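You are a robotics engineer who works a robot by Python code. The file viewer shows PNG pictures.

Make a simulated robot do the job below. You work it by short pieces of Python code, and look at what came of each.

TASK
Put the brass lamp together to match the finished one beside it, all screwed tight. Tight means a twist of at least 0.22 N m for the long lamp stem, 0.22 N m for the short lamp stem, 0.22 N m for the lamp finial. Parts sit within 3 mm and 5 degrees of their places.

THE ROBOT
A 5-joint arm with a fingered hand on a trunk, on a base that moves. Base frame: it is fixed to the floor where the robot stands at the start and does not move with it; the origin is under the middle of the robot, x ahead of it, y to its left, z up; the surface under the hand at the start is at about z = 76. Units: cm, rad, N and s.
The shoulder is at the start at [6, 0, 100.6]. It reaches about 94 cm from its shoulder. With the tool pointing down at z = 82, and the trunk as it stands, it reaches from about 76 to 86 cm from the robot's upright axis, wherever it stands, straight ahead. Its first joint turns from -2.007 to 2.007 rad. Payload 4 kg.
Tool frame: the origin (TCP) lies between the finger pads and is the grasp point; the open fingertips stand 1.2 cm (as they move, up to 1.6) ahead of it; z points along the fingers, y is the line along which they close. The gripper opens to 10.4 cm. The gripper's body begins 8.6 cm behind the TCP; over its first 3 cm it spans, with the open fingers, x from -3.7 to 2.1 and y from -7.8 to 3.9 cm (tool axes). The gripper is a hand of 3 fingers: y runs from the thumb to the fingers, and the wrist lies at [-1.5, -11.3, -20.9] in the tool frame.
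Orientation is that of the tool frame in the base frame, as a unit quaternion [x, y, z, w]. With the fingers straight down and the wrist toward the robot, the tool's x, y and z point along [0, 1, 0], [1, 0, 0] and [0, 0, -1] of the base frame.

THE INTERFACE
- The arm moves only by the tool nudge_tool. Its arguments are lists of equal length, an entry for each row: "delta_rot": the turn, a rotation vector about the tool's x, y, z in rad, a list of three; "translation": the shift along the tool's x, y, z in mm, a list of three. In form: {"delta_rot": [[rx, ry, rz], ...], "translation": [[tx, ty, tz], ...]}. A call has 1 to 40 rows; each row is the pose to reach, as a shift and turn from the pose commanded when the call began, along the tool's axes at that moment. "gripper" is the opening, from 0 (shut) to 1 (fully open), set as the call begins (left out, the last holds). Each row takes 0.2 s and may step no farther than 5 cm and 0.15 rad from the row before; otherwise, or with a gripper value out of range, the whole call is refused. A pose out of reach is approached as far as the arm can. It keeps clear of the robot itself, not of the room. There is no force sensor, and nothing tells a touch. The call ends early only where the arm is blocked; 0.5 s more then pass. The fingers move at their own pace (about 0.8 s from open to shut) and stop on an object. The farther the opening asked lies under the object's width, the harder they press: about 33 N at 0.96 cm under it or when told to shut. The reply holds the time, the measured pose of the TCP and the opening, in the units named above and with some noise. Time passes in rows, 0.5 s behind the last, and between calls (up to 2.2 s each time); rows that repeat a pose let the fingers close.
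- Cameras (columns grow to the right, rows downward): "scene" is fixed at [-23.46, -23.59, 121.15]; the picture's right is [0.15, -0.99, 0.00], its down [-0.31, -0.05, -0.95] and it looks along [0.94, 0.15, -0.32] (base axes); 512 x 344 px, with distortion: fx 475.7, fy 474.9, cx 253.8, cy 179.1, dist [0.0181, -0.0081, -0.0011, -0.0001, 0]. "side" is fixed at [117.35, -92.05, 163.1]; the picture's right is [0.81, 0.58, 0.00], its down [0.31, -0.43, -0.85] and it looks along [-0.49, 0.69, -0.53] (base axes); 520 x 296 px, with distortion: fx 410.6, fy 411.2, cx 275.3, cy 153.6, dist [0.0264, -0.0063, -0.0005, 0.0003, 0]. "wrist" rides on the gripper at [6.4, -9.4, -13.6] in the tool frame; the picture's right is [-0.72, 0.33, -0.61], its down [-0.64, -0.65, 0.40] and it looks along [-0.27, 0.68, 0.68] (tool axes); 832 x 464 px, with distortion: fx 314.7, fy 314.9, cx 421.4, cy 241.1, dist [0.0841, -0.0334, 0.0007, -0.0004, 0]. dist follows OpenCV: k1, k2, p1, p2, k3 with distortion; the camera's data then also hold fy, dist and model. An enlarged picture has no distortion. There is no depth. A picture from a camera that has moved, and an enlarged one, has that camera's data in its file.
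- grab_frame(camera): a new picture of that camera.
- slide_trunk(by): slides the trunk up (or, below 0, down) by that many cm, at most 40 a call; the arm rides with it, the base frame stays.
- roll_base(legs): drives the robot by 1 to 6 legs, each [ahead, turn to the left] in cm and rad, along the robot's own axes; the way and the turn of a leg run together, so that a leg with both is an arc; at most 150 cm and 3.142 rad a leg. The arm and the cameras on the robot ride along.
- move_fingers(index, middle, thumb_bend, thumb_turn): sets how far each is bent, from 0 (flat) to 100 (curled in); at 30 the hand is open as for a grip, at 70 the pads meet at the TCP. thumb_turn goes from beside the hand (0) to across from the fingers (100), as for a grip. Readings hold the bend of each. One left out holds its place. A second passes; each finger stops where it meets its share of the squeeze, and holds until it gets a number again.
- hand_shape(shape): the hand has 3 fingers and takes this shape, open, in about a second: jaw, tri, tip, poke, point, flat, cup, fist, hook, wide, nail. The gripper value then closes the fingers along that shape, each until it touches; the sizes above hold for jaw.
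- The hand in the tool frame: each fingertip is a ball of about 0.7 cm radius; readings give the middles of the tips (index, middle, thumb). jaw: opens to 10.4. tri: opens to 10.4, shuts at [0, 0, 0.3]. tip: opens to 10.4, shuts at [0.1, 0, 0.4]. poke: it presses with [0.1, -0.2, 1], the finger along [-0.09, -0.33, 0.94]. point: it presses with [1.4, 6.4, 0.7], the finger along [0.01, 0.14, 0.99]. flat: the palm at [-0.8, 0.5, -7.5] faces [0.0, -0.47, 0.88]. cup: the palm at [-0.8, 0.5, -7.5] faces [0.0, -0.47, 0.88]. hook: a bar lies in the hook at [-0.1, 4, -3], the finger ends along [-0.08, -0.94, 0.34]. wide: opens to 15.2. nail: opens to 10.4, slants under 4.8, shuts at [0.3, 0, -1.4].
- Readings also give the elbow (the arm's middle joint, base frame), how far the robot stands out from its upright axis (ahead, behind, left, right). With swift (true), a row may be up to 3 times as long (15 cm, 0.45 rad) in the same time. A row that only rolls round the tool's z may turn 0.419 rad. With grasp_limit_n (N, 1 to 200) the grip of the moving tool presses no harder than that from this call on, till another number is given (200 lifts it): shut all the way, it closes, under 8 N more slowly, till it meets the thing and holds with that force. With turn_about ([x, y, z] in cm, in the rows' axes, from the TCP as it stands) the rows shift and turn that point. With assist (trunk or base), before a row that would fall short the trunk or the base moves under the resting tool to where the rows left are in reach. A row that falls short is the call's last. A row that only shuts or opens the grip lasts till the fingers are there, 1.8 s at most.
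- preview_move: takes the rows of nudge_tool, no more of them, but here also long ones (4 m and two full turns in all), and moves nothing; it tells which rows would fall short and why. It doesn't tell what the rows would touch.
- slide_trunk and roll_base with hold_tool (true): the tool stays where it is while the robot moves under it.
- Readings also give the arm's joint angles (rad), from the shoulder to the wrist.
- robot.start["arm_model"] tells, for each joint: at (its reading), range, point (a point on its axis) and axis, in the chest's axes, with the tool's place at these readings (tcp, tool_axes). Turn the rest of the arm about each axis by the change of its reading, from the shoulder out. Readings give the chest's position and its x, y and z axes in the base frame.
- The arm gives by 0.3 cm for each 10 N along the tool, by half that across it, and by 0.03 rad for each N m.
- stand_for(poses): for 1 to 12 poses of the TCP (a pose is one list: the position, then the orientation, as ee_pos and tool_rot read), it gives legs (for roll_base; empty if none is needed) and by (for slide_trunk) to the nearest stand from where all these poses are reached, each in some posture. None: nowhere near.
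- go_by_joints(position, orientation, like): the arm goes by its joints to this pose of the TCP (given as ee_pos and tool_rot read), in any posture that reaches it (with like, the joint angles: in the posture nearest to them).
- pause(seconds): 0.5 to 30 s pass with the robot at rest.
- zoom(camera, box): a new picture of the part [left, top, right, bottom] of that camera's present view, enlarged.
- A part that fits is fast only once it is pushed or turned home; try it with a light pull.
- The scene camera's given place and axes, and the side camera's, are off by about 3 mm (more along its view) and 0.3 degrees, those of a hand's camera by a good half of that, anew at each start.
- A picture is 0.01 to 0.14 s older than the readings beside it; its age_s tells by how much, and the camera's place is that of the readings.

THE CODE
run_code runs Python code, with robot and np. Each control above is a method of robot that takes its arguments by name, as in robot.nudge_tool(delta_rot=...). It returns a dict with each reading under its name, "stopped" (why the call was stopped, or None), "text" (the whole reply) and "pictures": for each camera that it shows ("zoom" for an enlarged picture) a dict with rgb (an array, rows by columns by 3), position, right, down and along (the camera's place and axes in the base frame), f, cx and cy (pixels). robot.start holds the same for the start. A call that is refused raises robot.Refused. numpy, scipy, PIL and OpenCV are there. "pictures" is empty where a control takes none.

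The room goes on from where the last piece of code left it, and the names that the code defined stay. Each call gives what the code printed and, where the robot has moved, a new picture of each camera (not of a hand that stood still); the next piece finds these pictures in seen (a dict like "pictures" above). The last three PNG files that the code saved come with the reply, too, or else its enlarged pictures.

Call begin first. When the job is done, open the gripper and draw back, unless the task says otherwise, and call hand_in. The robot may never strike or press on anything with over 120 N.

Request:
begin()

```text
The code runs in /workdir/runs/start0.
t: 0.0
ee_pos: [38.86, -19.98, 101.92]
tool_rot: [0.884, 0.468, 0.004, -0.002]
opening: 10.35
shape: jaw
bend: [30.0, 30.0, 30.0, 97.0]
fingertips: [[0.59, 5.81, 0.38], [-1.11, 5.88, 0.42], [0.05, -5.92, 0.19]]
joint angles: [0.585, -0.307, 0.0, 2.304, 0.0, 0.499, 0.012]
elbow: [0.49, 3.54, 134.25]
trunk travel left (down, up): [-51.9, 47.1]
robot x, y, heading: [0.13, -0.09, 0.002]
stands out: [45.2, 28.6, 32.6, 32.6]
chest position: [0.03, -0.01, 100.69]
chest axes: [[1.0, 0.0, 0.0], [0.0, 1.0, -0.0001], [0.0, 0.0001, 1.0]]
at 0 s; pictures: scene, wrist, side
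```

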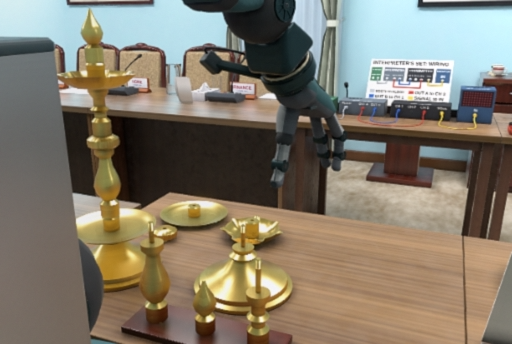

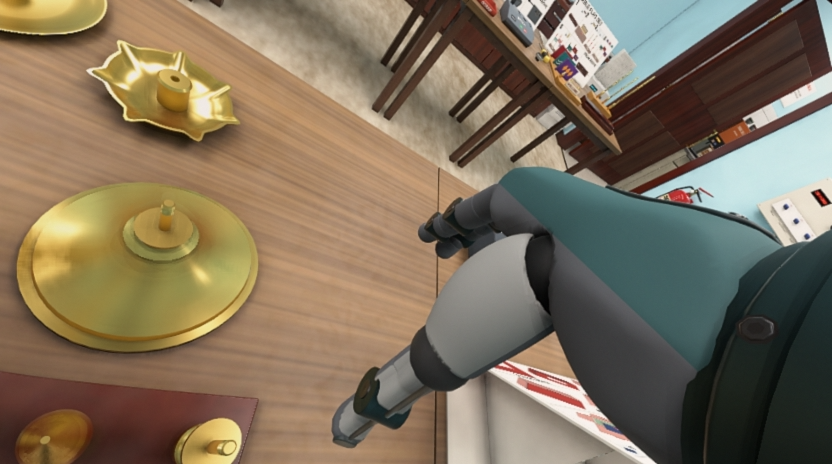

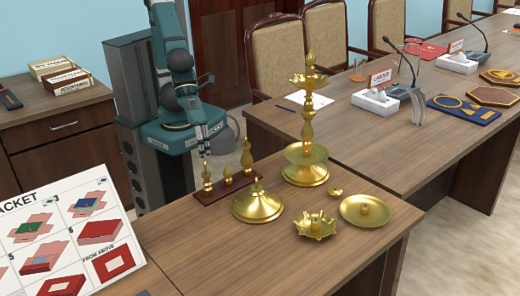

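```python
import json
print(robot.start.keys())
print(robot.start['arm_model'])
print(robot.start['text'])
from PIL import Image
def save(p,name,scale=1):
    im=Image.fromarray(p['rgb'] if isinstance(p,dict) else p)
    if scale!=1: im=im.resize((int(im.width*scale),int(im.height*scale)),Image.LANCZOS)
    im.save(name)
z1=robot.zoom(camera='scene',box=[40,0,200,300]); save(z1['pictures']['zoom'],'a.png')
z2=robot.zoom(camera='scene',box=[110,180,310,344]); save(z2['pictures']['zoom'],'b.png')
z3=robot.zoom(camera='side',box=[180,40,410,260]); save(z3['pictures']['zoom'],'c.png')
for z in (z1,z2,z3): print({k:(v if k!='rgb' else v.shape) for k,v in z['pictures']['zoom'].items()})
print(z1['text'])
```

```text
dict_keys(['stopped', 'text', 't', 'ee_pos', 'tool_rot', 'opening', 'shape', 'bend', 'fingertips', 'joint angles', 'elbow', 'trunk travel left (down, up)', 'robot x, y, heading', 'stands out', 'chest position', 'chest axes', 'pictures', 'arm_model'])
{'at': [0.58521, -0.30788, 0.0, 2.30453, 0.0, 0.49899, 0.01204], 'range': [[-1.95477, 1.95477], [-0.31416, 2.70526], [0.0, 0.0], [0.03491, 2.56563], [0.0, 0.0], [-2.00713, 2.00713], [-3.00197, 3.00197]], 'point': [[6.0, -0.01, -9.99], [6.0, -0.01, 0.01], [3.43, 1.7, 9.71], [0.4, 3.7, 33.48], [10.3, -2.86, 32.19], [28.61, -14.99, 22.23], [32.12, -17.32, 16.64]], 'axis': [[0.0, 0.0001, -1.0], [0.5524, 0.8336, 0.0], [0.0, 0.0, 0.0], [0.5524, 0.8336, 0.0], [0.0, 0.0, 0.0], [0.5524, 0.8336, 0.0], [0.5016, -0.3324, -0.7987]], 'slides': [False, False, False, False, False, False, False], 'tcp': [38.93, -19.97, 1.32], 'tool_axes': [[0.5604, 0.8282, 0.0073], [0.8282, -0.5604, -0.0001], [0.004, 0.0061, -1.0]]}
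t: 0.0
ee_pos: [38.86, -19.98, 101.92]
tool_rot: [0.884, 0.468, 0.004, -0.002]
opening: 10.35
shape: jaw
bend: [30.0, 30.0, 30.0, 97.0]
fingertips: [[0.59, 5.81, 0.38], [-1.11, 5.88, 0.42], [0.05, -5.92, 0.19]]
joint angles: [0.585, -0.307, 0.0, 2.304, 0.0, 0.499, 0.012]
elbow: [0.49, 3.54, 134.25]
trunk travel left (down, up): [-51.9, 47.1]
robot x, y, heading: [0.13, -0.09, 0.002]
stands out: [45.2, 28.6, 32.6, 32.6]
chest position: [0.03, -0.01, 100.69]
chest axes: [[1.0, 0.0, 0.0], [0.0, 1.0, -0.0001], [0.0, 0.0001, 1.0]]
{'position': array([-23.46, -23.59, 121.15]), 'right': array([ 0.154 , -0.9881,  0.    ]), 'down': array([-0.3122, -0.0487, -0.9488]), 'along': array([ 0.9374,  0.1462, -0.316 ]), 'f': 548.4, 'cx': 307.4, 'cy': 206.0, 'age_s': 0.042, 'rgb': (346, 512, 3)}
{'position': array([-23.46, -23.59, 121.15]), 'right': array([ 0.154 , -0.9881,  0.    ]), 'down': array([-0.3122, -0.0487, -0.9488]), 'along': array([ 0.9374,  0.1462, -0.316 ]), 'f': 1002.1, 'cx': 347.9, 'cy': -2.0, 'age_s': 0.042, 'rgb': (346, 512, 3)}
{'position': array([117.35, -92.05, 163.1 ]), 'right': array([0.8145, 0.5801, 0.    ]), 'down': array([ 0.3071, -0.4312, -0.8484]), 'along': array([-0.4922,  0.691 , -0.5294]), 'f': 553.0, 'cx': 233.6, 'cy': 152.4, 'age_s': 0.049, 'rgb': (295, 520, 3)}
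1.15 times; it has an f, cx and cy of its own
at 0 s; pictures: a.png, b.png, c.png
```

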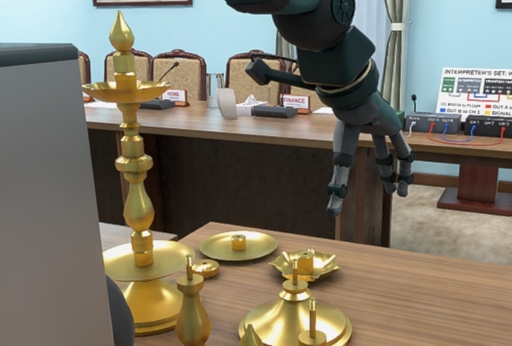

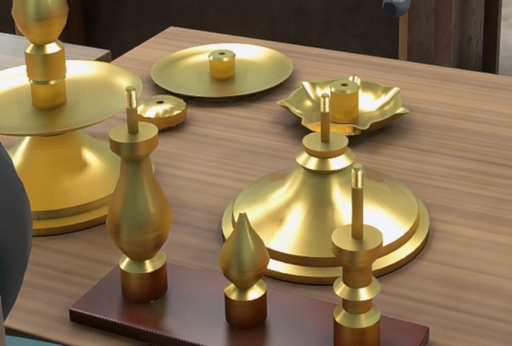

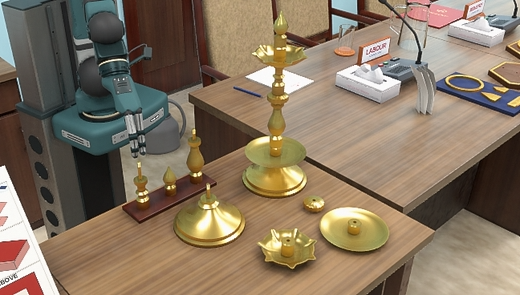

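```python
def zoom(cam,box,name=None,scale=1):
    z=robot.zoom(camera=cam,box=box)['pictures']['zoom']
    if name: save(z,name,scale)
    return z
zA=zoom('scene',[30,0,170,115],'a.png',2)
zB=zoom('scene',[30,100,170,215],'b.png',2)
zC=zoom('scene',[40,190,190,300],'c.png',2)
```

```text
at 0 s; pictures: a.png, b.png, c.png
```

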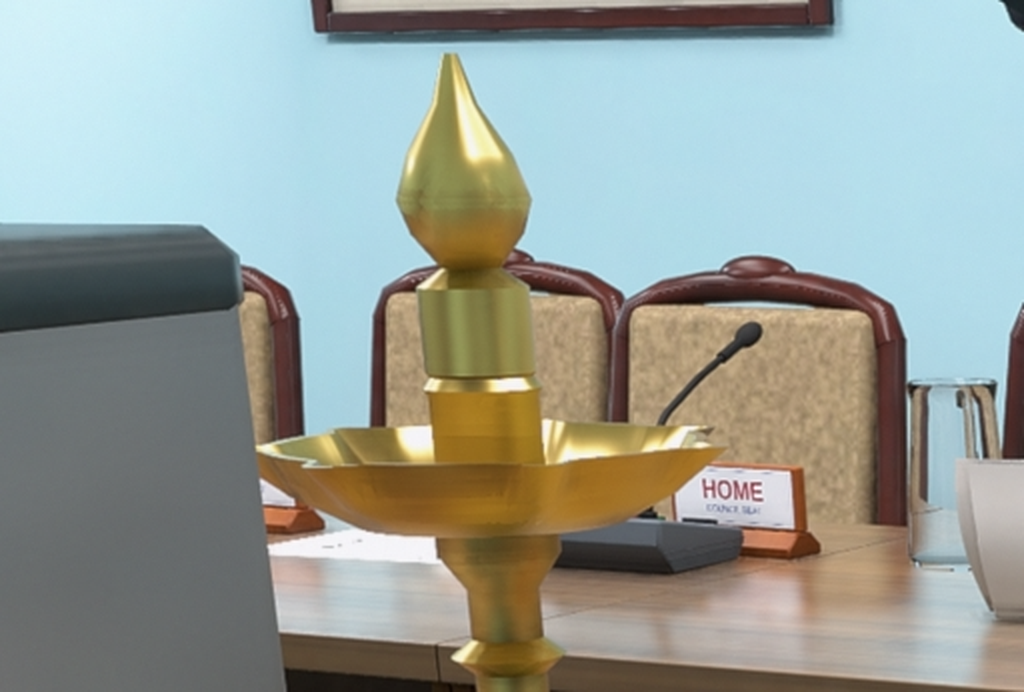

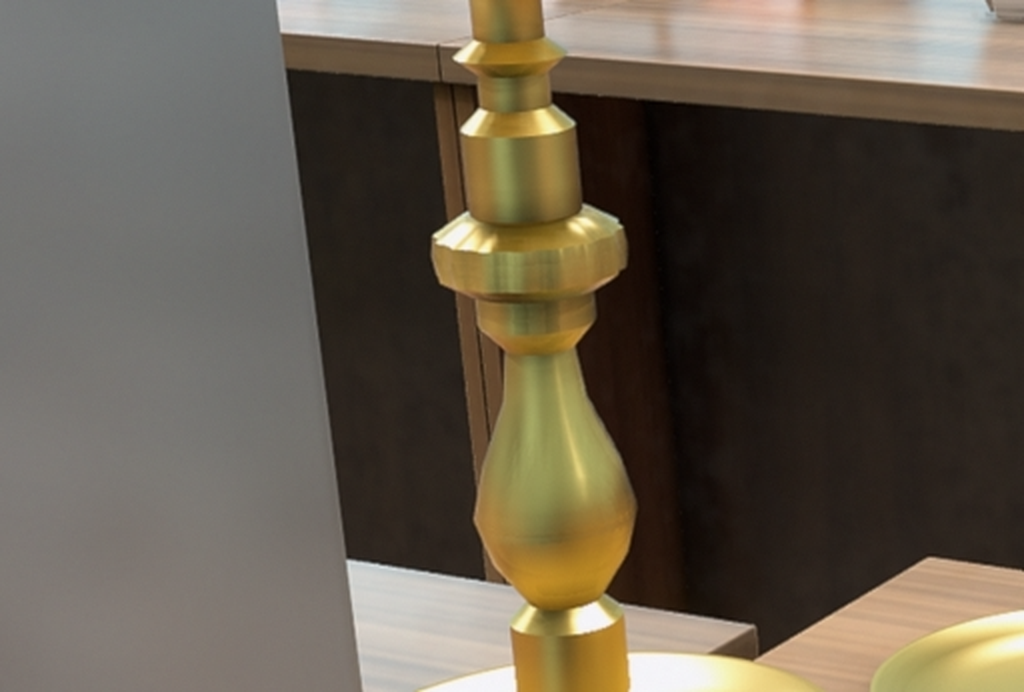

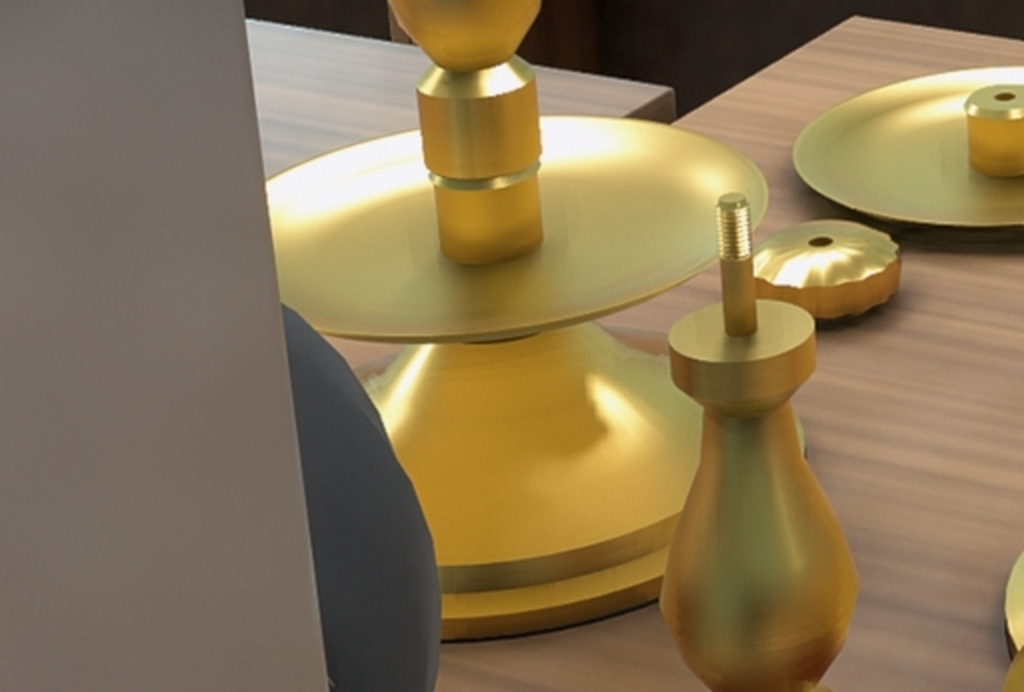

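```python
zD=zoom('side',[240,45,380,125],'a.png',2)
zE=zoom('side',[240,115,380,195],'b.png',2)
zF=zoom('side',[280,175,400,245],'c.png',2)
```

```text
at 0 s; pictures: a.png, b.png, c.png
```

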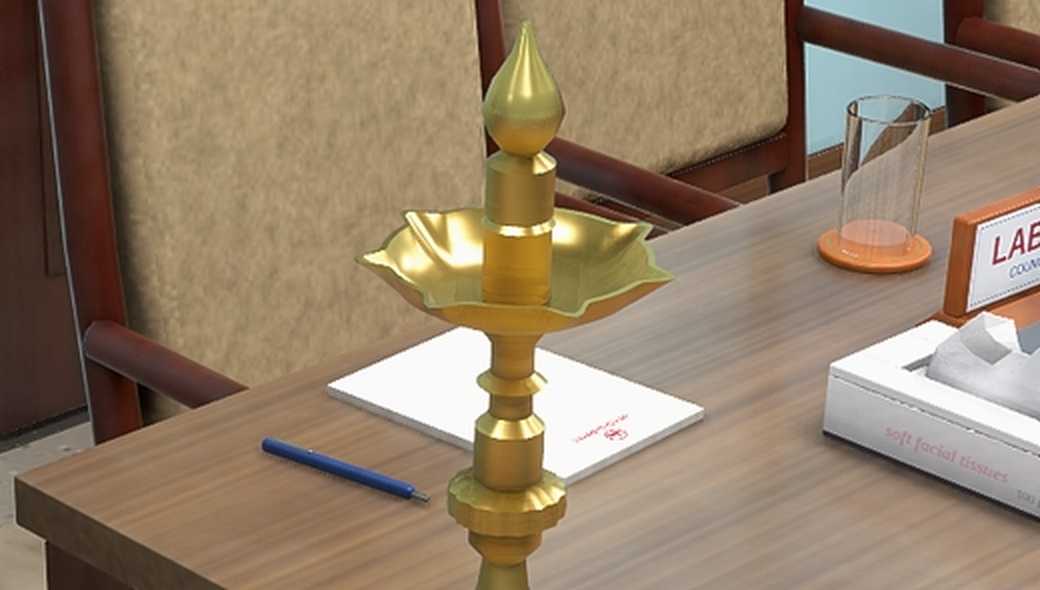

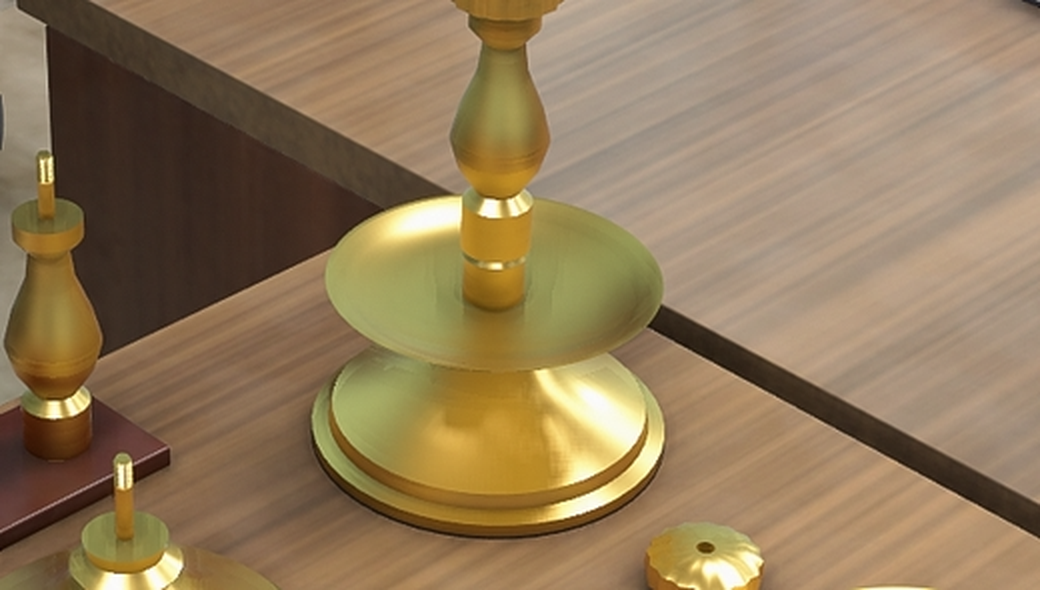

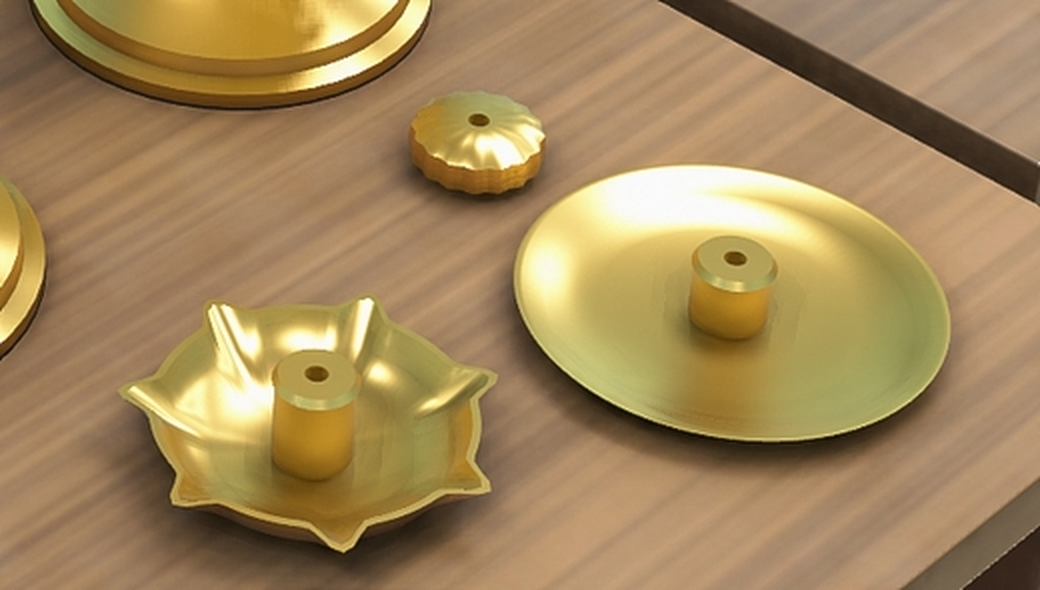

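```python
zG=zoom('side',[185,130,295,230],'a.png',2)
zH=zoom('scene',[115,215,295,344],'b.png',2)
zI=zoom('scene',[145,190,295,290],'c.png',2)
for z in (zA,zB,zC,zD,zE,zF,zG,zH,zI): print(z['f'],z['cx'],z['cy'],z['rgb'].shape)
```

```text
1431.1 716.6 537.3 (346, 512, 3)
1429.0 716.5 237.6 (346, 512, 3)
1492.9 690.3 -34.3 (346, 512, 3)
1520.6 131.8 400.7 (295, 520, 3)
1519.0 131.9 142.4 (295, 520, 3)
1737.8 -13.3 -90.5 (295, 520, 3)
1214.5 364.2 69.6 (295, 520, 3)
1274.0 386.3 -96.3 (346, 512, 3)
1625.0 371.3 -35.6 (346, 512, 3)
at 0 s; pictures: a.png, b.png, c.png
```

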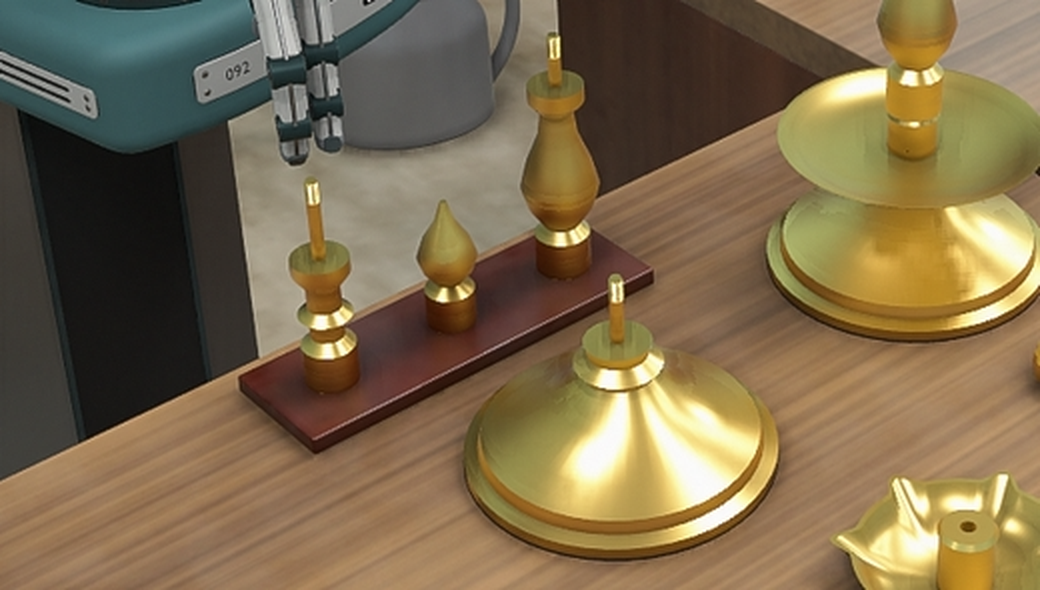

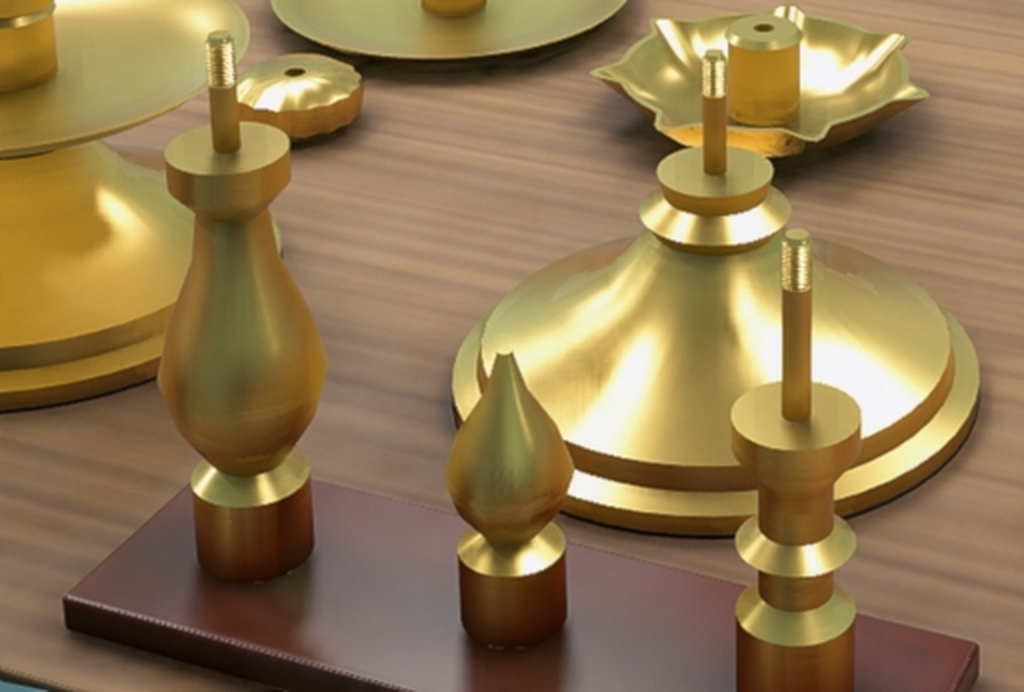

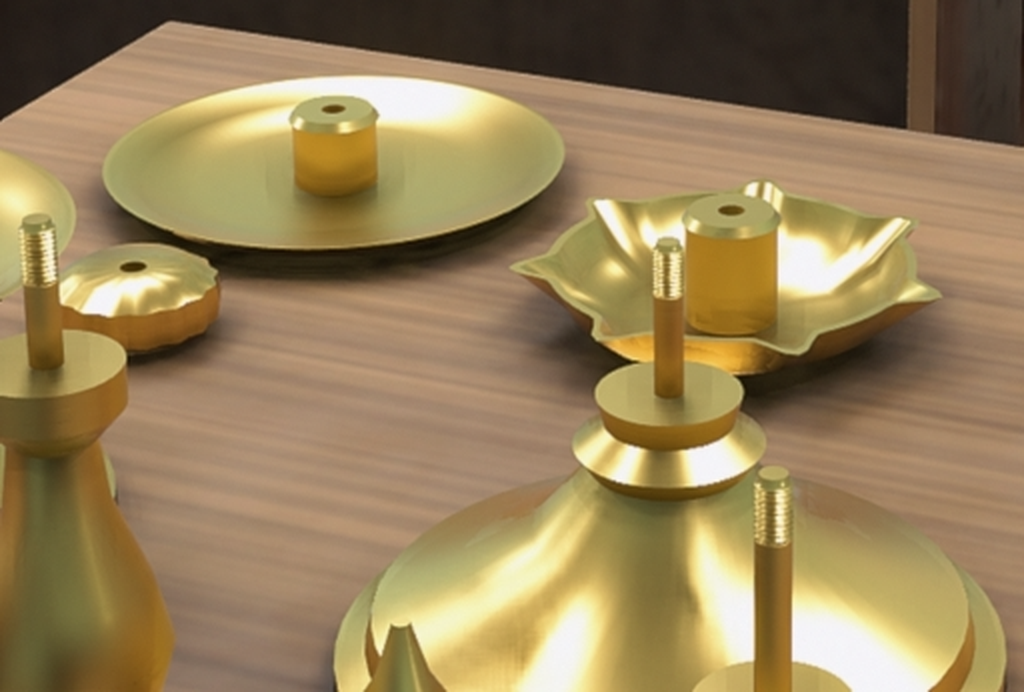

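```python
import cv2
from scipy.spatial.transform import Rotation as Rot
np.set_printoptions(precision=3,suppress=True,linewidth=150)
def ray(p,u,v,s=1):
    u=(u+.5)/s-.5; v=(v+.5)/s-.5
    if 'dist' in p and p['dist'] is not None:
        K=np.array([[p['f'],0,p['cx']],[0,p.get('fy',p['f']),p['cy']],[0,0,1.]])
        x,y=cv2.undistortPoints(np.array([[[u,v]]],float),K,np.array(p['dist'],float))[0,0]
    else:
        x=(u-p['cx'])/p['f']; y=(v-p['cy'])/p['f']
    d=x*np.array(p['right'])+y*np.array(p['down'])+np.array(p['along'])
    return np.array(p['position'],float),d/np.linalg.norm(d)
def proj(p,X,s=1):
    X=np.atleast_2d(X)-np.array(p['position'])
    c=np.stack([X@np.array(p['right']),X@np.array(p['down']),X@np.array(p['along'])],1)
    if 'dist' in p and p['dist'] is not None:
        K=np.array([[p['f'],0,p['cx']],[0,p.get('fy',p['f']),p['cy']],[0,0,1.]])
        uv=cv2.projectPoints(c,np.zeros(3),np.zeros(3),K,np.array(p['dist'],float))[0][:,0]
    else:
        uv=np.stack([c[:,0]/c[:,2]*p['f']+p['cx'],c[:,1]/c[:,2]*p['f']+p['cy']],1)
    return (uv+.5)*s-.5
def tri(*rays):
    A=np.zeros((3,3));b=np.zeros(3)
    for o,d in rays:
        M=np.eye(3)-np.outer(d,d);A+=M;b+=M@o
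    X=np.linalg.solve(A,b)
    return X,[round(float(np.linalg.norm(np.cross(X-o,d))),3) for o,d in rays]
def onz(r,z):
    o,d=r; return o+d*(z-o[2])/d[2]
P={
'base_tip':(ray(zI,668,243,2),ray(zG,615,278,2)),
'base_sh':(ray(zI,669,392,2),ray(zG,617,340,2)),
'long_tip':(ray(zH,219,36,2),ray(zG,554,35,2)),
'long_sh':(ray(zH,227,147,2),ray(zG,555,82,2)),
'short_tip':(ray(zH,796,235,2),ray(zG,311,181,2)),
'short_sh':(ray(zH,796,414,2),ray(zG,319,256,2)),
'fin_tip':(ray(zH,504,353,2),ray(zG,443,201,2)),
'tray_hole':(ray(zI,334,108,2),ray(zF,735,258,2)),
'bowl_hole':(ray(zI,731,210,2),ray(zF,317,373,2)),
'ring_hole':(ray(zI,133,266,2),ray(zF,479,120,2)),
'ref_tip':(ray(zA,449,54,2),ray(zD,527,22,2)),
'rack_c':(ray(zH,977,645,2),ray(zG,314,440,2)),
}
for k,r in P.items(): print(k,*tri(*r))
print(robot.start['pictures']['wrist'].keys())
```

```text
base_tip [50.891 -9.707 87.999] [0.518, 0.518]
base_sh [50.849 -9.686 83.856] [0.538, 0.538]
long_tip [37.918  1.666 93.405] [0.433, 0.433]
long_sh [37.785  1.662 90.148] [0.49, 0.49]
short_tip [ 34.02  -14.889  90.655] [0.436, 0.436]
short_sh [ 33.89  -14.865  85.566] [0.502, 0.502]
fin_tip [35.839 -6.577 85.5  ] [0.497, 0.497]
tray_hole [81.11   7.92  78.931] [0.657, 0.657]
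bowl_hole [72.019 -7.843 79.867] [0.651, 0.651]
ring_hole [68.571 11.088 78.104] [0.594, 0.594]
ref_tip [ 54.02   15.712 123.256] [0.372, 0.372]
rack_c [ 36.77  -19.505  76.881] [0.543, 0.543]
dict_keys(['position', 'right', 'down', 'along', 'f', 'cx', 'cy', 'fy', 'dist', 'model', 'age_s', 'rgb'])
at 0 s; pictures: none, as the robot has not moved
```

```python
import time,datetime
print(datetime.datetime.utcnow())
rax=np.array([0,0.6018,0.7987]); hax=np.array([0,0.7987,-0.6018])
scan={}
for b in (0,15,30,40,50,55,60,65):
    r=robot.move_fingers(index=b,middle=b,thumb_bend=b)
    ft=np.array(r['fingertips']); scan[b]=ft
    print(b,r['bend'],ft.tolist(),'d',ft@rax,'h',ft@hax,r['opening'])
print(r['text'])
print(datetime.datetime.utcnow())
```

```text
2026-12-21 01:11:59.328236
0 [14.0, 0.0, 2.0, 97.0] [[0.96, 7.96, -0.77], [-1.12, 10.53, -1.88], [-0.18, -7.66, -0.68]] d [ 4.175  4.835 -5.153] h [ 6.821  9.542 -5.709] 14.25
15 [15.0, 15.0, 21.0, 98.0] [[0.81, 7.9, -0.82], [-1.07, 8.4, -0.31], [-0.11, -7.05, -0.25]] d [ 4.099  4.808 -4.442] h [ 6.803  6.896 -5.48 ] 13.57
30 [31.0, 30.0, 34.0, 97.0] [[0.7, 5.91, 0.32], [-1.0, 5.92, 0.33], [0.0, -6.03, 0.15]] d [ 3.812  3.826 -3.509] h [ 4.528  4.53  -4.906] 10.34
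40 [40.0, 40.0, 39.0, 97.0] [[0.56, 4.72, 0.49], [-1.12, 4.59, 0.43], [0.4, -4.73, 0.39]] d [ 3.232  3.106 -2.535] h [ 3.475  3.407 -4.013] 7.92
50 [50.0, 50.0, 48.0, 97.0] [[0.63, 3.22, 0.41], [-1.05, 3.3, 0.41], [0.53, -3.41, 0.31]] d [ 2.265  2.313 -1.805] h [ 2.325  2.389 -2.91 ] 5.3
55 [55.0, 55.0, 55.0, 98.0] [[0.57, 2.7, 0.42], [-1.13, 2.59, 0.45], [0.52, -2.91, 0.35]] d [ 1.96   1.918 -1.472] h [ 1.904  1.798 -2.535] 4.07
60 [60.0, 60.0, 60.0, 98.0] [[0.64, 2.04, 0.46], [-1.15, 2.05, 0.38], [0.49, -2.25, 0.32]] d [ 1.595  1.537 -1.098] h [ 1.353  1.409 -1.99 ] 2.66
65 [65.0, 65.0, 65.0, 98.0] [[0.59, 1.38, 0.37], [-1.04, 1.32, 0.33], [0.54, -1.56, 0.42]] d [ 1.126  1.058 -0.603] h [ 0.88   0.856 -1.499] 1.43
t: 7.7
ee_pos: [38.86, -19.98, 101.92]
tool_rot: [0.884, 0.468, 0.004, -0.002]
opening: 1.43
shape: fingers
bend: [65.0, 65.0, 65.0, 98.0]
fingertips: [[0.59, 1.38, 0.37], [-1.04, 1.32, 0.33], [0.54, -1.56, 0.42]]
joint angles: [0.585, -0.307, 0.0, 2.304, 0.0, 0.499, 0.012]
elbow: [0.49, 3.54, 134.25]
trunk travel left (down, up): [-51.9, 47.1]
robot x, y, heading: [0.13, -0.09, 0.002]
stands out: [43.3, 28.6, 32.6, 32.6]
chest position: [0.03, -0.01, 100.69]
chest axes: [[1.0, 0.0, 0.0], [0.0, 1.0, -0.0001], [0.0, 0.0001, 1.0]]
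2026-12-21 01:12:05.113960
at 8 s; pictures: scene, wrist, side
```

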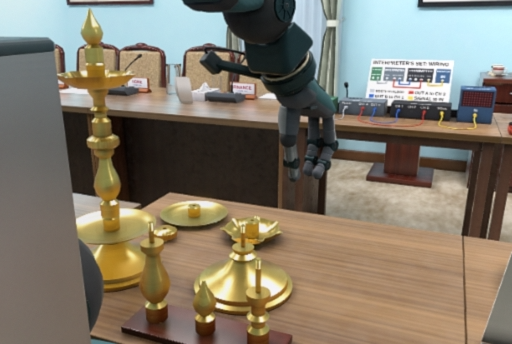

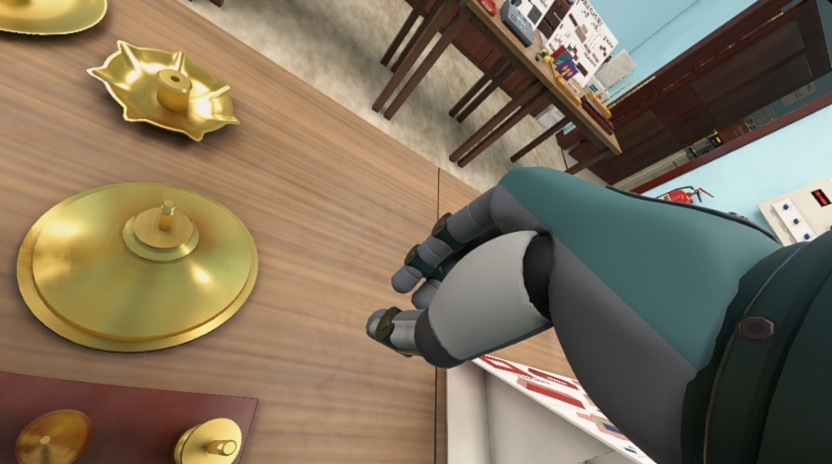

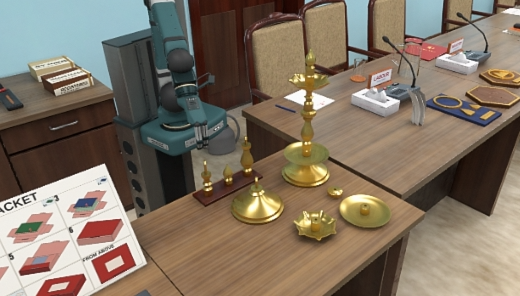

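```python
def pf(r,tag=''):
    ft=np.array(r['fingertips'])
    print(tag,r['bend'],ft.tolist(),'d',ft@rax,'h',ft@hax,r['opening'])
robot.move_fingers(index=30,middle=30,thumb_bend=20)
for b in (70,75,80,85,90,100):
    r=robot.move_fingers(index=b,middle=b); pf(r,b)
zoom('scene',[240,70,380,200],'a.png',2)
robot.move_fingers(index=30,middle=30)
robot.move_fingers(index=30,middle=30)
for b in (70,75,80,85,90,100):
    r=robot.move_fingers(thumb_bend=b); pf(r,b)
zoom('scene',[240,70,380,200],'b.png',2)
robot.move_fingers(thumb_bend=50)
for b in (100,90,80,60,100):
    r=robot.move_fingers(thumb_turn=b); pf(r,b)
r=robot.hand_shape(shape='jaw');pf(r)
zoom('scene',[240,70,380,200],'c.png',2)
```

```text
70 [70.0, 69.0, 25.0, 97.0] [[0.58, 0.8, 0.42], [-1.11, 0.75, 0.37], [0.06, -6.67, -0.13]] d [ 0.817  0.747 -4.118] h [ 0.386  0.376 -5.249] 5.99
75 [75.0, 75.0, 21.0, 97.0] [[0.43, -0.26, -0.46], [-1.03, -0.3, -0.55], [0.0, -6.82, -0.24]] d [-0.524 -0.62  -4.296] h [ 0.069  0.091 -5.303] 4.94
80 [80.0, 80.0, 26.0, 99.0] [[0.4, -1.15, -1.42], [-1.03, -0.9, -1.7], [0.03, -6.75, -0.17]] d [-1.826 -1.899 -4.198] h [-0.064  0.304 -5.289] 4.28
85 [85.0, 85.0, 27.0, 99.0] [[0.41, -1.64, -2.67], [-0.99, -1.33, -2.83], [0.04, -6.77, -0.23]] d [-3.119 -3.061 -4.258] h [ 0.297  0.641 -5.269] 4.18
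90 [90.0, 90.0, 27.0, 99.0] [[0.47, -1.57, -3.85], [-1.0, -1.43, -3.94], [0.04, -6.77, -0.23]] d [-4.02  -4.007 -4.258] h [ 1.063  1.229 -5.269] 4.9
100 [99.0, 100.0, 27.0, 99.0] [[0.59, -0.73, -5.73], [-1.02, -0.69, -5.73], [0.04, -6.77, -0.23]] d [-5.016 -4.992 -4.258] h [ 2.865  2.897 -5.269] 6.78
70 [34.0, 30.0, 71.0, 98.0] [[0.6, 5.12, 0.61], [-1.09, 5.89, 0.35], [0.64, -0.9, 0.36]] d [ 3.568  3.824 -0.254] h [ 3.722  4.494 -0.935] 4.54
75 [30.0, 30.0, 77.0, 98.0] [[0.61, 5.87, 0.23], [-1.09, 5.89, 0.35], [0.88, 0.05, 0.0]] d [3.716 3.824 0.03 ] h [4.55  4.494 0.04 ] 4.27
80 [30.0, 30.0, 81.0, 99.0] [[0.61, 5.87, 0.23], [-1.09, 5.89, 0.35], [0.87, 0.94, -0.46]] d [3.716 3.824 0.198] h [4.55  4.494 1.028] 3.44
85 [30.0, 30.0, 100.0, 81.0] [[0.61, 5.87, 0.23], [-1.09, 5.89, 0.35], [0.67, 1.8, -1.07]] d [3.716 3.824 0.229] h [4.55  4.494 2.082] 2.8
90 [30.0, 30.0, 97.0, 81.0] [[0.61, 5.87, 0.23], [-1.09, 5.89, 0.35], [0.61, 1.7, -0.85]] d [3.716 3.824 0.344] h [4.55  4.494 1.869] 2.83
100 [30.0, 30.0, 100.0, 77.0] [[0.61, 5.87, 0.23], [-1.09, 5.89, 0.35], [0.75, 2.7, -1.59]] d [3.716 3.824 0.355] h [4.55  4.494 3.113] 2.21
100 [30.0, 30.0, 48.0, 99.0] [[0.61, 5.87, 0.23], [-1.09, 5.89, 0.35], [0.06, -3.37, 0.28]] d [ 3.716  3.824 -1.804] h [ 4.55   4.494 -2.86 ] 7.79
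90 [30.0, 30.0, 52.0, 92.0] [[0.61, 5.87, 0.23], [-1.09, 5.89, 0.35], [1.39, -3.53, 0.14]] d [ 3.716  3.824 -2.013] h [ 4.55   4.494 -2.904] 7.91
80 [30.0, 30.0, 53.0, 84.0] [[0.61, 5.87, 0.23], [-1.09, 5.89, 0.35], [2.78, -3.63, -0.06]] d [ 3.716  3.824 -2.232] h [ 4.55   4.494 -2.863] 8.24
60 [30.0, 30.0, 51.0, 65.0] [[0.61, 5.87, 0.23], [-1.09, 5.89, 0.35], [5.36, -3.46, -0.95]] d [ 3.716  3.824 -2.841] h [ 4.55   4.494 -2.192] 8.99
100 [30.0, 30.0, 52.0, 99.0] [[0.61, 5.87, 0.23], [-1.09, 5.89, 0.35], [0.08, -3.44, 0.27]] d [ 3.716  3.824 -1.855] h [ 4.55   4.494 -2.91 ] 7.75
 [30.0, 30.0, 32.0, 97.0] [[0.58, 5.77, 0.34], [-1.09, 5.89, 0.35], [-0.01, -5.88, 0.23]] d [ 3.744  3.824 -3.355] h [ 4.404  4.494 -4.835] 10.15
at 32 s; pictures: scene, wrist, side, a.png, b.png, c.png
```

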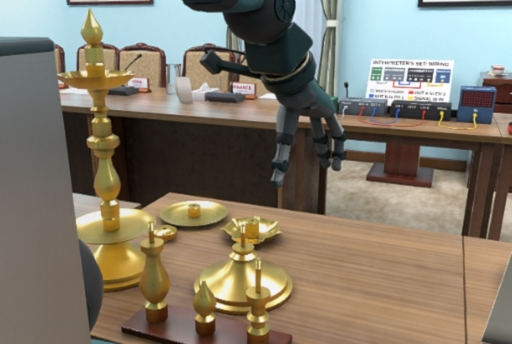

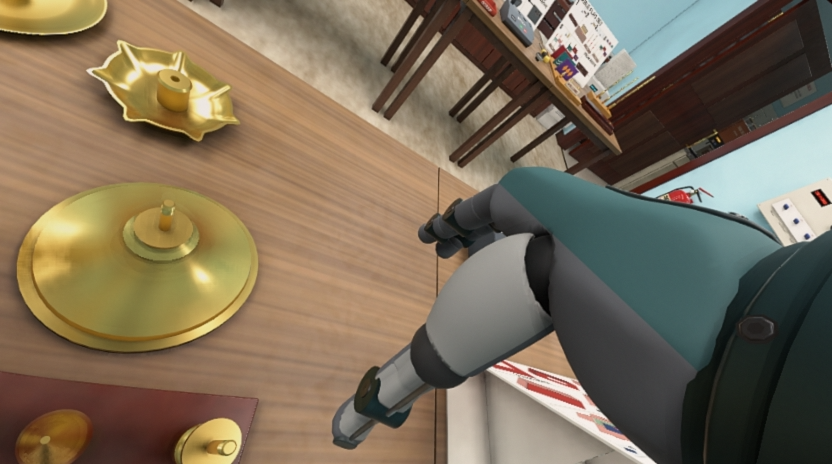

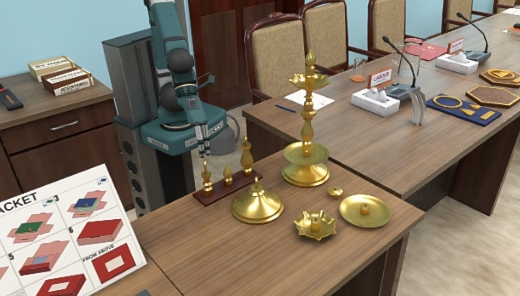

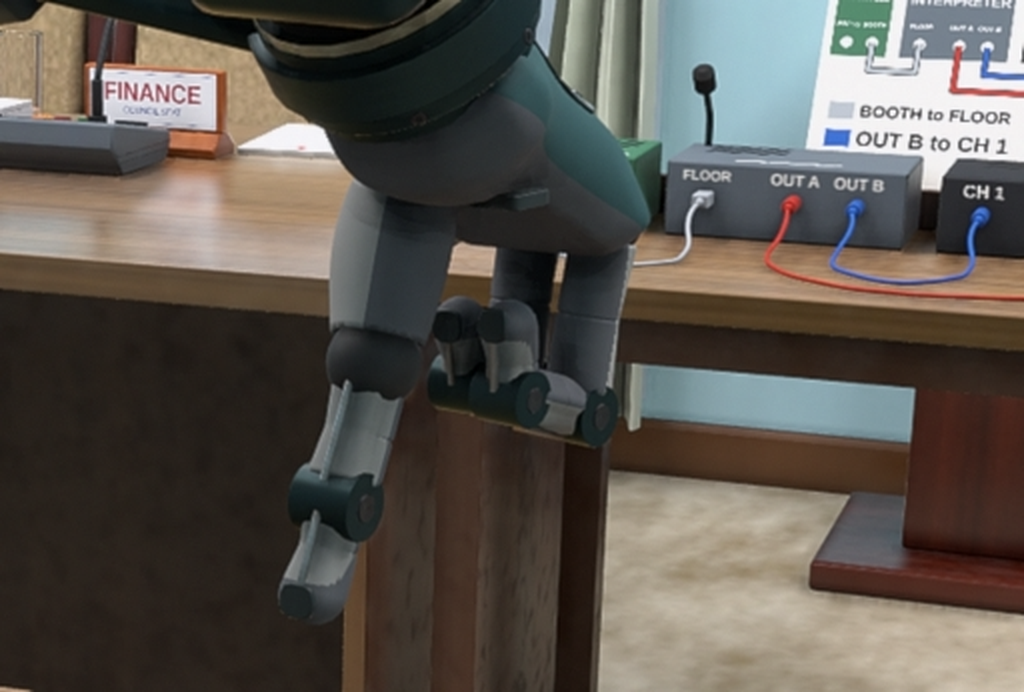

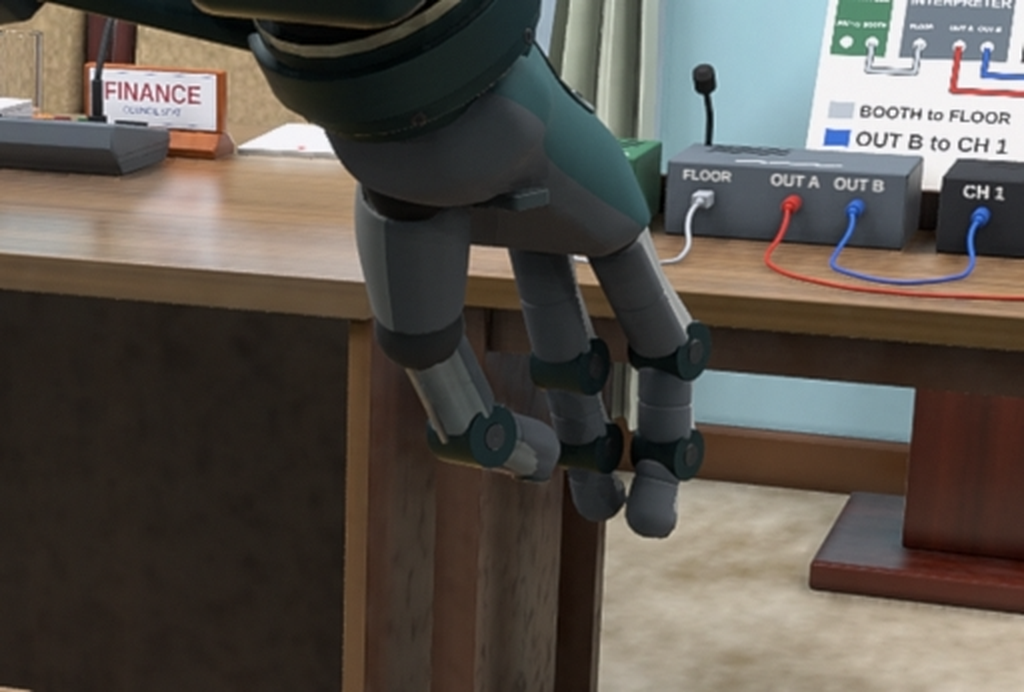

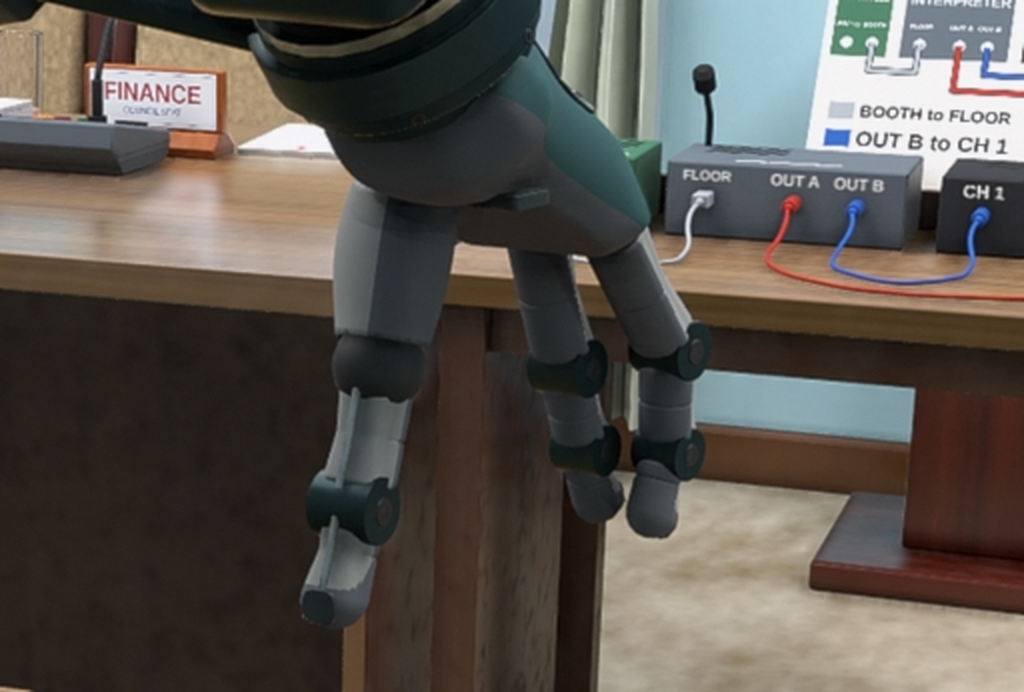

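```python
am=robot.start['arm_model']
T0=np.array(am['tool_axes']).T
u_,s_,vt_=np.linalg.svd(T0); T0=u_@vt_
pts=np.array(am['point']); axs=np.array(am['axis']); tcp0=np.array(am['tcp']); q0=np.array(am['at'])
Wt=T0.T@(pts[5]-tcp0); rax=T0.T@axs[6]; rax/=np.linalg.norm(rax)
print(Wt,rax,T0.T@(pts[6]-tcp0))
rax[0]=0; rax/=np.linalg.norm(rax); hax=np.array([0,rax[2],-rax[1]])
L1=np.linalg.norm(pts[3]-pts[1]);L2=np.linalg.norm(pts[5]-pts[3]);print(L1,L2)
P0=np.arctan2(rax[2],rax[1]); print('pitch for z down',P0)
def fk(q,chest):
    R=T0.copy();p=tcp0.copy()
    for i in (6,5,3,1,0):
        a=axs[i]/np.linalg.norm(axs[i])
        Ri=Rot.from_rotvec(a*(q[i]-q0[i])).as_matrix()
        R=Ri@R;p=pts[i]+Ri@(p-pts[i])
    return p+np.array(chest),R
ST={'S':np.array([6.03,-0.02,100.70])}
def Rof(az,pitch,roll):
    er=np.array([np.cos(az),np.sin(az),0]);et=np.array([-np.sin(az),np.cos(az),0]);ez=np.array([0,0,1.])
    r=np.cos(pitch)*er-np.sin(pitch)*ez
    h=np.sin(pitch)*er+np.cos(pitch)*ez
    R=np.stack([et,h,r],1)@np.stack([np.array([1.,0,0]),hax,rax],0)
    return Rot.from_rotvec(r*roll).as_matrix()@R
def pose(X,pitch=None,roll=0.,pt=(0,0,0)):
    # feasible pose that puts tool-frame point pt at X
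    if pitch is None: pitch=P0
    X=np.array(X,float);pt=np.array(pt,float);S=ST['S']
    v=Rof(0,pitch,roll)@(pt-Wt)
    d=X[:2]-S[:2]
    az=np.arctan2(d[1],d[0])-np.arcsin(v[1]/np.linalg.norm(d))
    R=Rof(az,pitch,roll)
    return X-R@pt,R
def ik(p,R,S=None):
    S=ST['S'] if S is None else S
    W=p+R@Wt-S; az=np.arctan2(W[1],W[0]); rho=np.hypot(W[0],W[1]); D=np.hypot(rho,W[2])
    c=(D*D-L1*L1-L2*L2)/(2*L1*L2)
    if abs(c)>1: return None
    e=np.arccos(c); a=np.arctan2(rho,W[2])-np.arctan2(L2*np.sin(e),L1+L2*np.cos(e))
    r=R@rax; er=np.array([np.cos(az),np.sin(az),0]); pit=np.arctan2(-r[2],r@er)
    w=np.pi/2+pit-a-e
    roll=Rot.from_matrix(R@Rof(az,pit,0).T).as_rotvec()@r
    return np.array([-az,a,e,w,roll])
IK0=q0[[0,1,3,5,6]]-ik(tcp0+[0.03,-0.01,100.69],T0); print(IK0)
def rd(r): return np.array(r['ee_pos']),Rot.from_quat(r['tool_rot']).as_matrix()
p,R=rd(r); print(ik(p,R)+IK0, fk(r['joint angles'],r['chest position'])[0]-p)
for nm,X in dict(base=[50.9,-9.7,92],tray=[81.1,7.9,78],bowl=[72,-7.8,79],ring=[68.6,11.1,77.2],long=[37.8,1.7,89.5],longup=[37.8,1.7,96],short=[33.9,-14.9,85],fin=[35.8,-6.6,82],top=[50.9,-9.7,123]).items():
    print(nm,[np.round(ik(*pose(X),S=ST['S']+[0,0,dz])+IK0,2).tolist() if ik(*pose(X),S=ST['S']+[0,0,dz]) is not None else None for dz in (0,10,20)])
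```

```text
[ -1.506 -11.34  -20.92 ] [-0.     0.602  0.799] [ -1.51   -7.127 -15.331]
34.13744278647714 35.66066039769875
pitch for z down 0.9250545874666124
[ 0.    -0.11   0.215 -0.105 -0.   ]
[ 0.588 -0.31   2.309  0.496  0.013] [ 0.119 -0.003  0.08 ]
base [[0.25, 0.07, 2.25, 0.18, -0.0], [0.25, 0.31, 2.32, -0.13, -0.0], [0.25, 0.61, 2.29, -0.4, -0.0]]
tray [[-0.09, 1.07, 1.02, 0.4, -0.0], [-0.09, 1.27, 0.94, 0.28, -0.0], [-0.09, 1.54, 0.7, 0.25, -0.0]]
bowl [[0.14, 0.8, 1.54, 0.16, -0.0], [0.14, 1.0, 1.49, 0.01, -0.0], [0.14, 1.24, 1.35, -0.09, -0.0]]
ring [[-0.15, 0.77, 1.66, 0.06, -0.0], [-0.15, 0.99, 1.6, -0.09, -0.0], [-0.15, 1.24, 1.45, -0.19, -0.0]]
long [[-0.01, -0.29, 2.7, 0.09, -0.0], [-0.01, 0.13, 2.76, -0.4, -0.0], [-0.01, 0.63, 2.69, -0.82, -0.0]]
longup [[-0.01, -0.45, 2.59, 0.36, -0.0], [-0.01, -0.16, 2.74, -0.08, -0.0], [-0.01, 0.3, 2.75, -0.56, -0.0]]
short [[0.54, -0.13, 2.75, -0.13, -0.0], [0.54, 0.35, 2.75, -0.61, -0.0], [0.54, 0.83, 2.62, -0.96, -0.0]]
fin [[0.27, -0.02, 2.8, -0.28, -0.0], [0.27, 0.51, 2.76, -0.77, -0.0], [0.27, 0.97, 2.59, -1.06, -0.0]]
top [[0.25, -0.11, 1.53, 1.08, -0.0], [0.25, -0.14, 1.84, 0.79, -0.0], [0.25, -0.09, 2.08, 0.51, -0.0]]
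at 32 s; pictures: none, as the robot has not moved
```

```python
r=robot.slide_trunk(by=20); print(r['text'])
for i in range(3):
    r=robot.pause(seconds=0.5); print(r['ee_pos'],r['tool_rot'],r['joint angles'],r['chest position'])
print({k:v for k,v in robot.grab_frame(camera='scene')['pictures']['scene'].items() if k!='rgb'})
```

```text
t: 34.9
ee_pos: [38.94, -19.94, 121.85]
tool_rot: [0.884, 0.468, 0.004, -0.002]
opening: 10.1
shape: jaw
bend: [30.0, 30.0, 32.0, 96.0]
fingertips: [[0.58, 5.77, 0.34], [-1.09, 5.89, 0.35], [-0.01, -5.88, 0.23]]
joint angles: [0.585, -0.309, 0.0, 2.306, 0.0, 0.499, 0.012]
elbow: [0.23, 3.74, 154.05]
trunk travel left (down, up): [-71.9, 27.1]
robot x, y, heading: [0.13, -0.09, 0.002]
stands out: [45.2, 28.6, 32.6, 32.6]
chest position: [-0.03, -0.05, 120.65]
chest axes: [[1.0, 0.0, 0.0001], [0.0, 1.0, -0.0002], [-0.0001, 0.0002, 1.0]]
[38.95, -19.95, 121.87] [0.884, 0.468, 0.004, -0.002] [0.585, -0.309, 0.0, 2.304, 0.0, 0.499, 0.012] [-0.02, -0.06, 120.66]
[38.95, -19.95, 121.88] [0.884, 0.468, 0.004, -0.002] [0.585, -0.309, 0.0, 2.304, 0.0, 0.499, 0.012] [-0.02, -0.06, 120.66]
[38.95, -19.95, 121.88] [0.884, 0.468, 0.004, -0.002] [0.585, -0.309, 0.0, 2.304, 0.0, 0.499, 0.012] [-0.02, -0.06, 120.66]
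{'position': array([-23.46, -23.59, 121.15]), 'right': array([ 0.154, -0.988,  0.   ]), 'down': array([-0.312, -0.049, -0.949]), 'along': array([ 0.937,  0.146, -0.316]), 'f': 475.7, 'cx': 253.8, 'cy': 179.1, 'fy': 474.9, 'dist': array([ 0.018, -0.008, -0.001, -0.   ,  0.   ]), 'model': 'radial', 'age_s': 0.039}
at 36 s; pictures: scene, wrist, side
```

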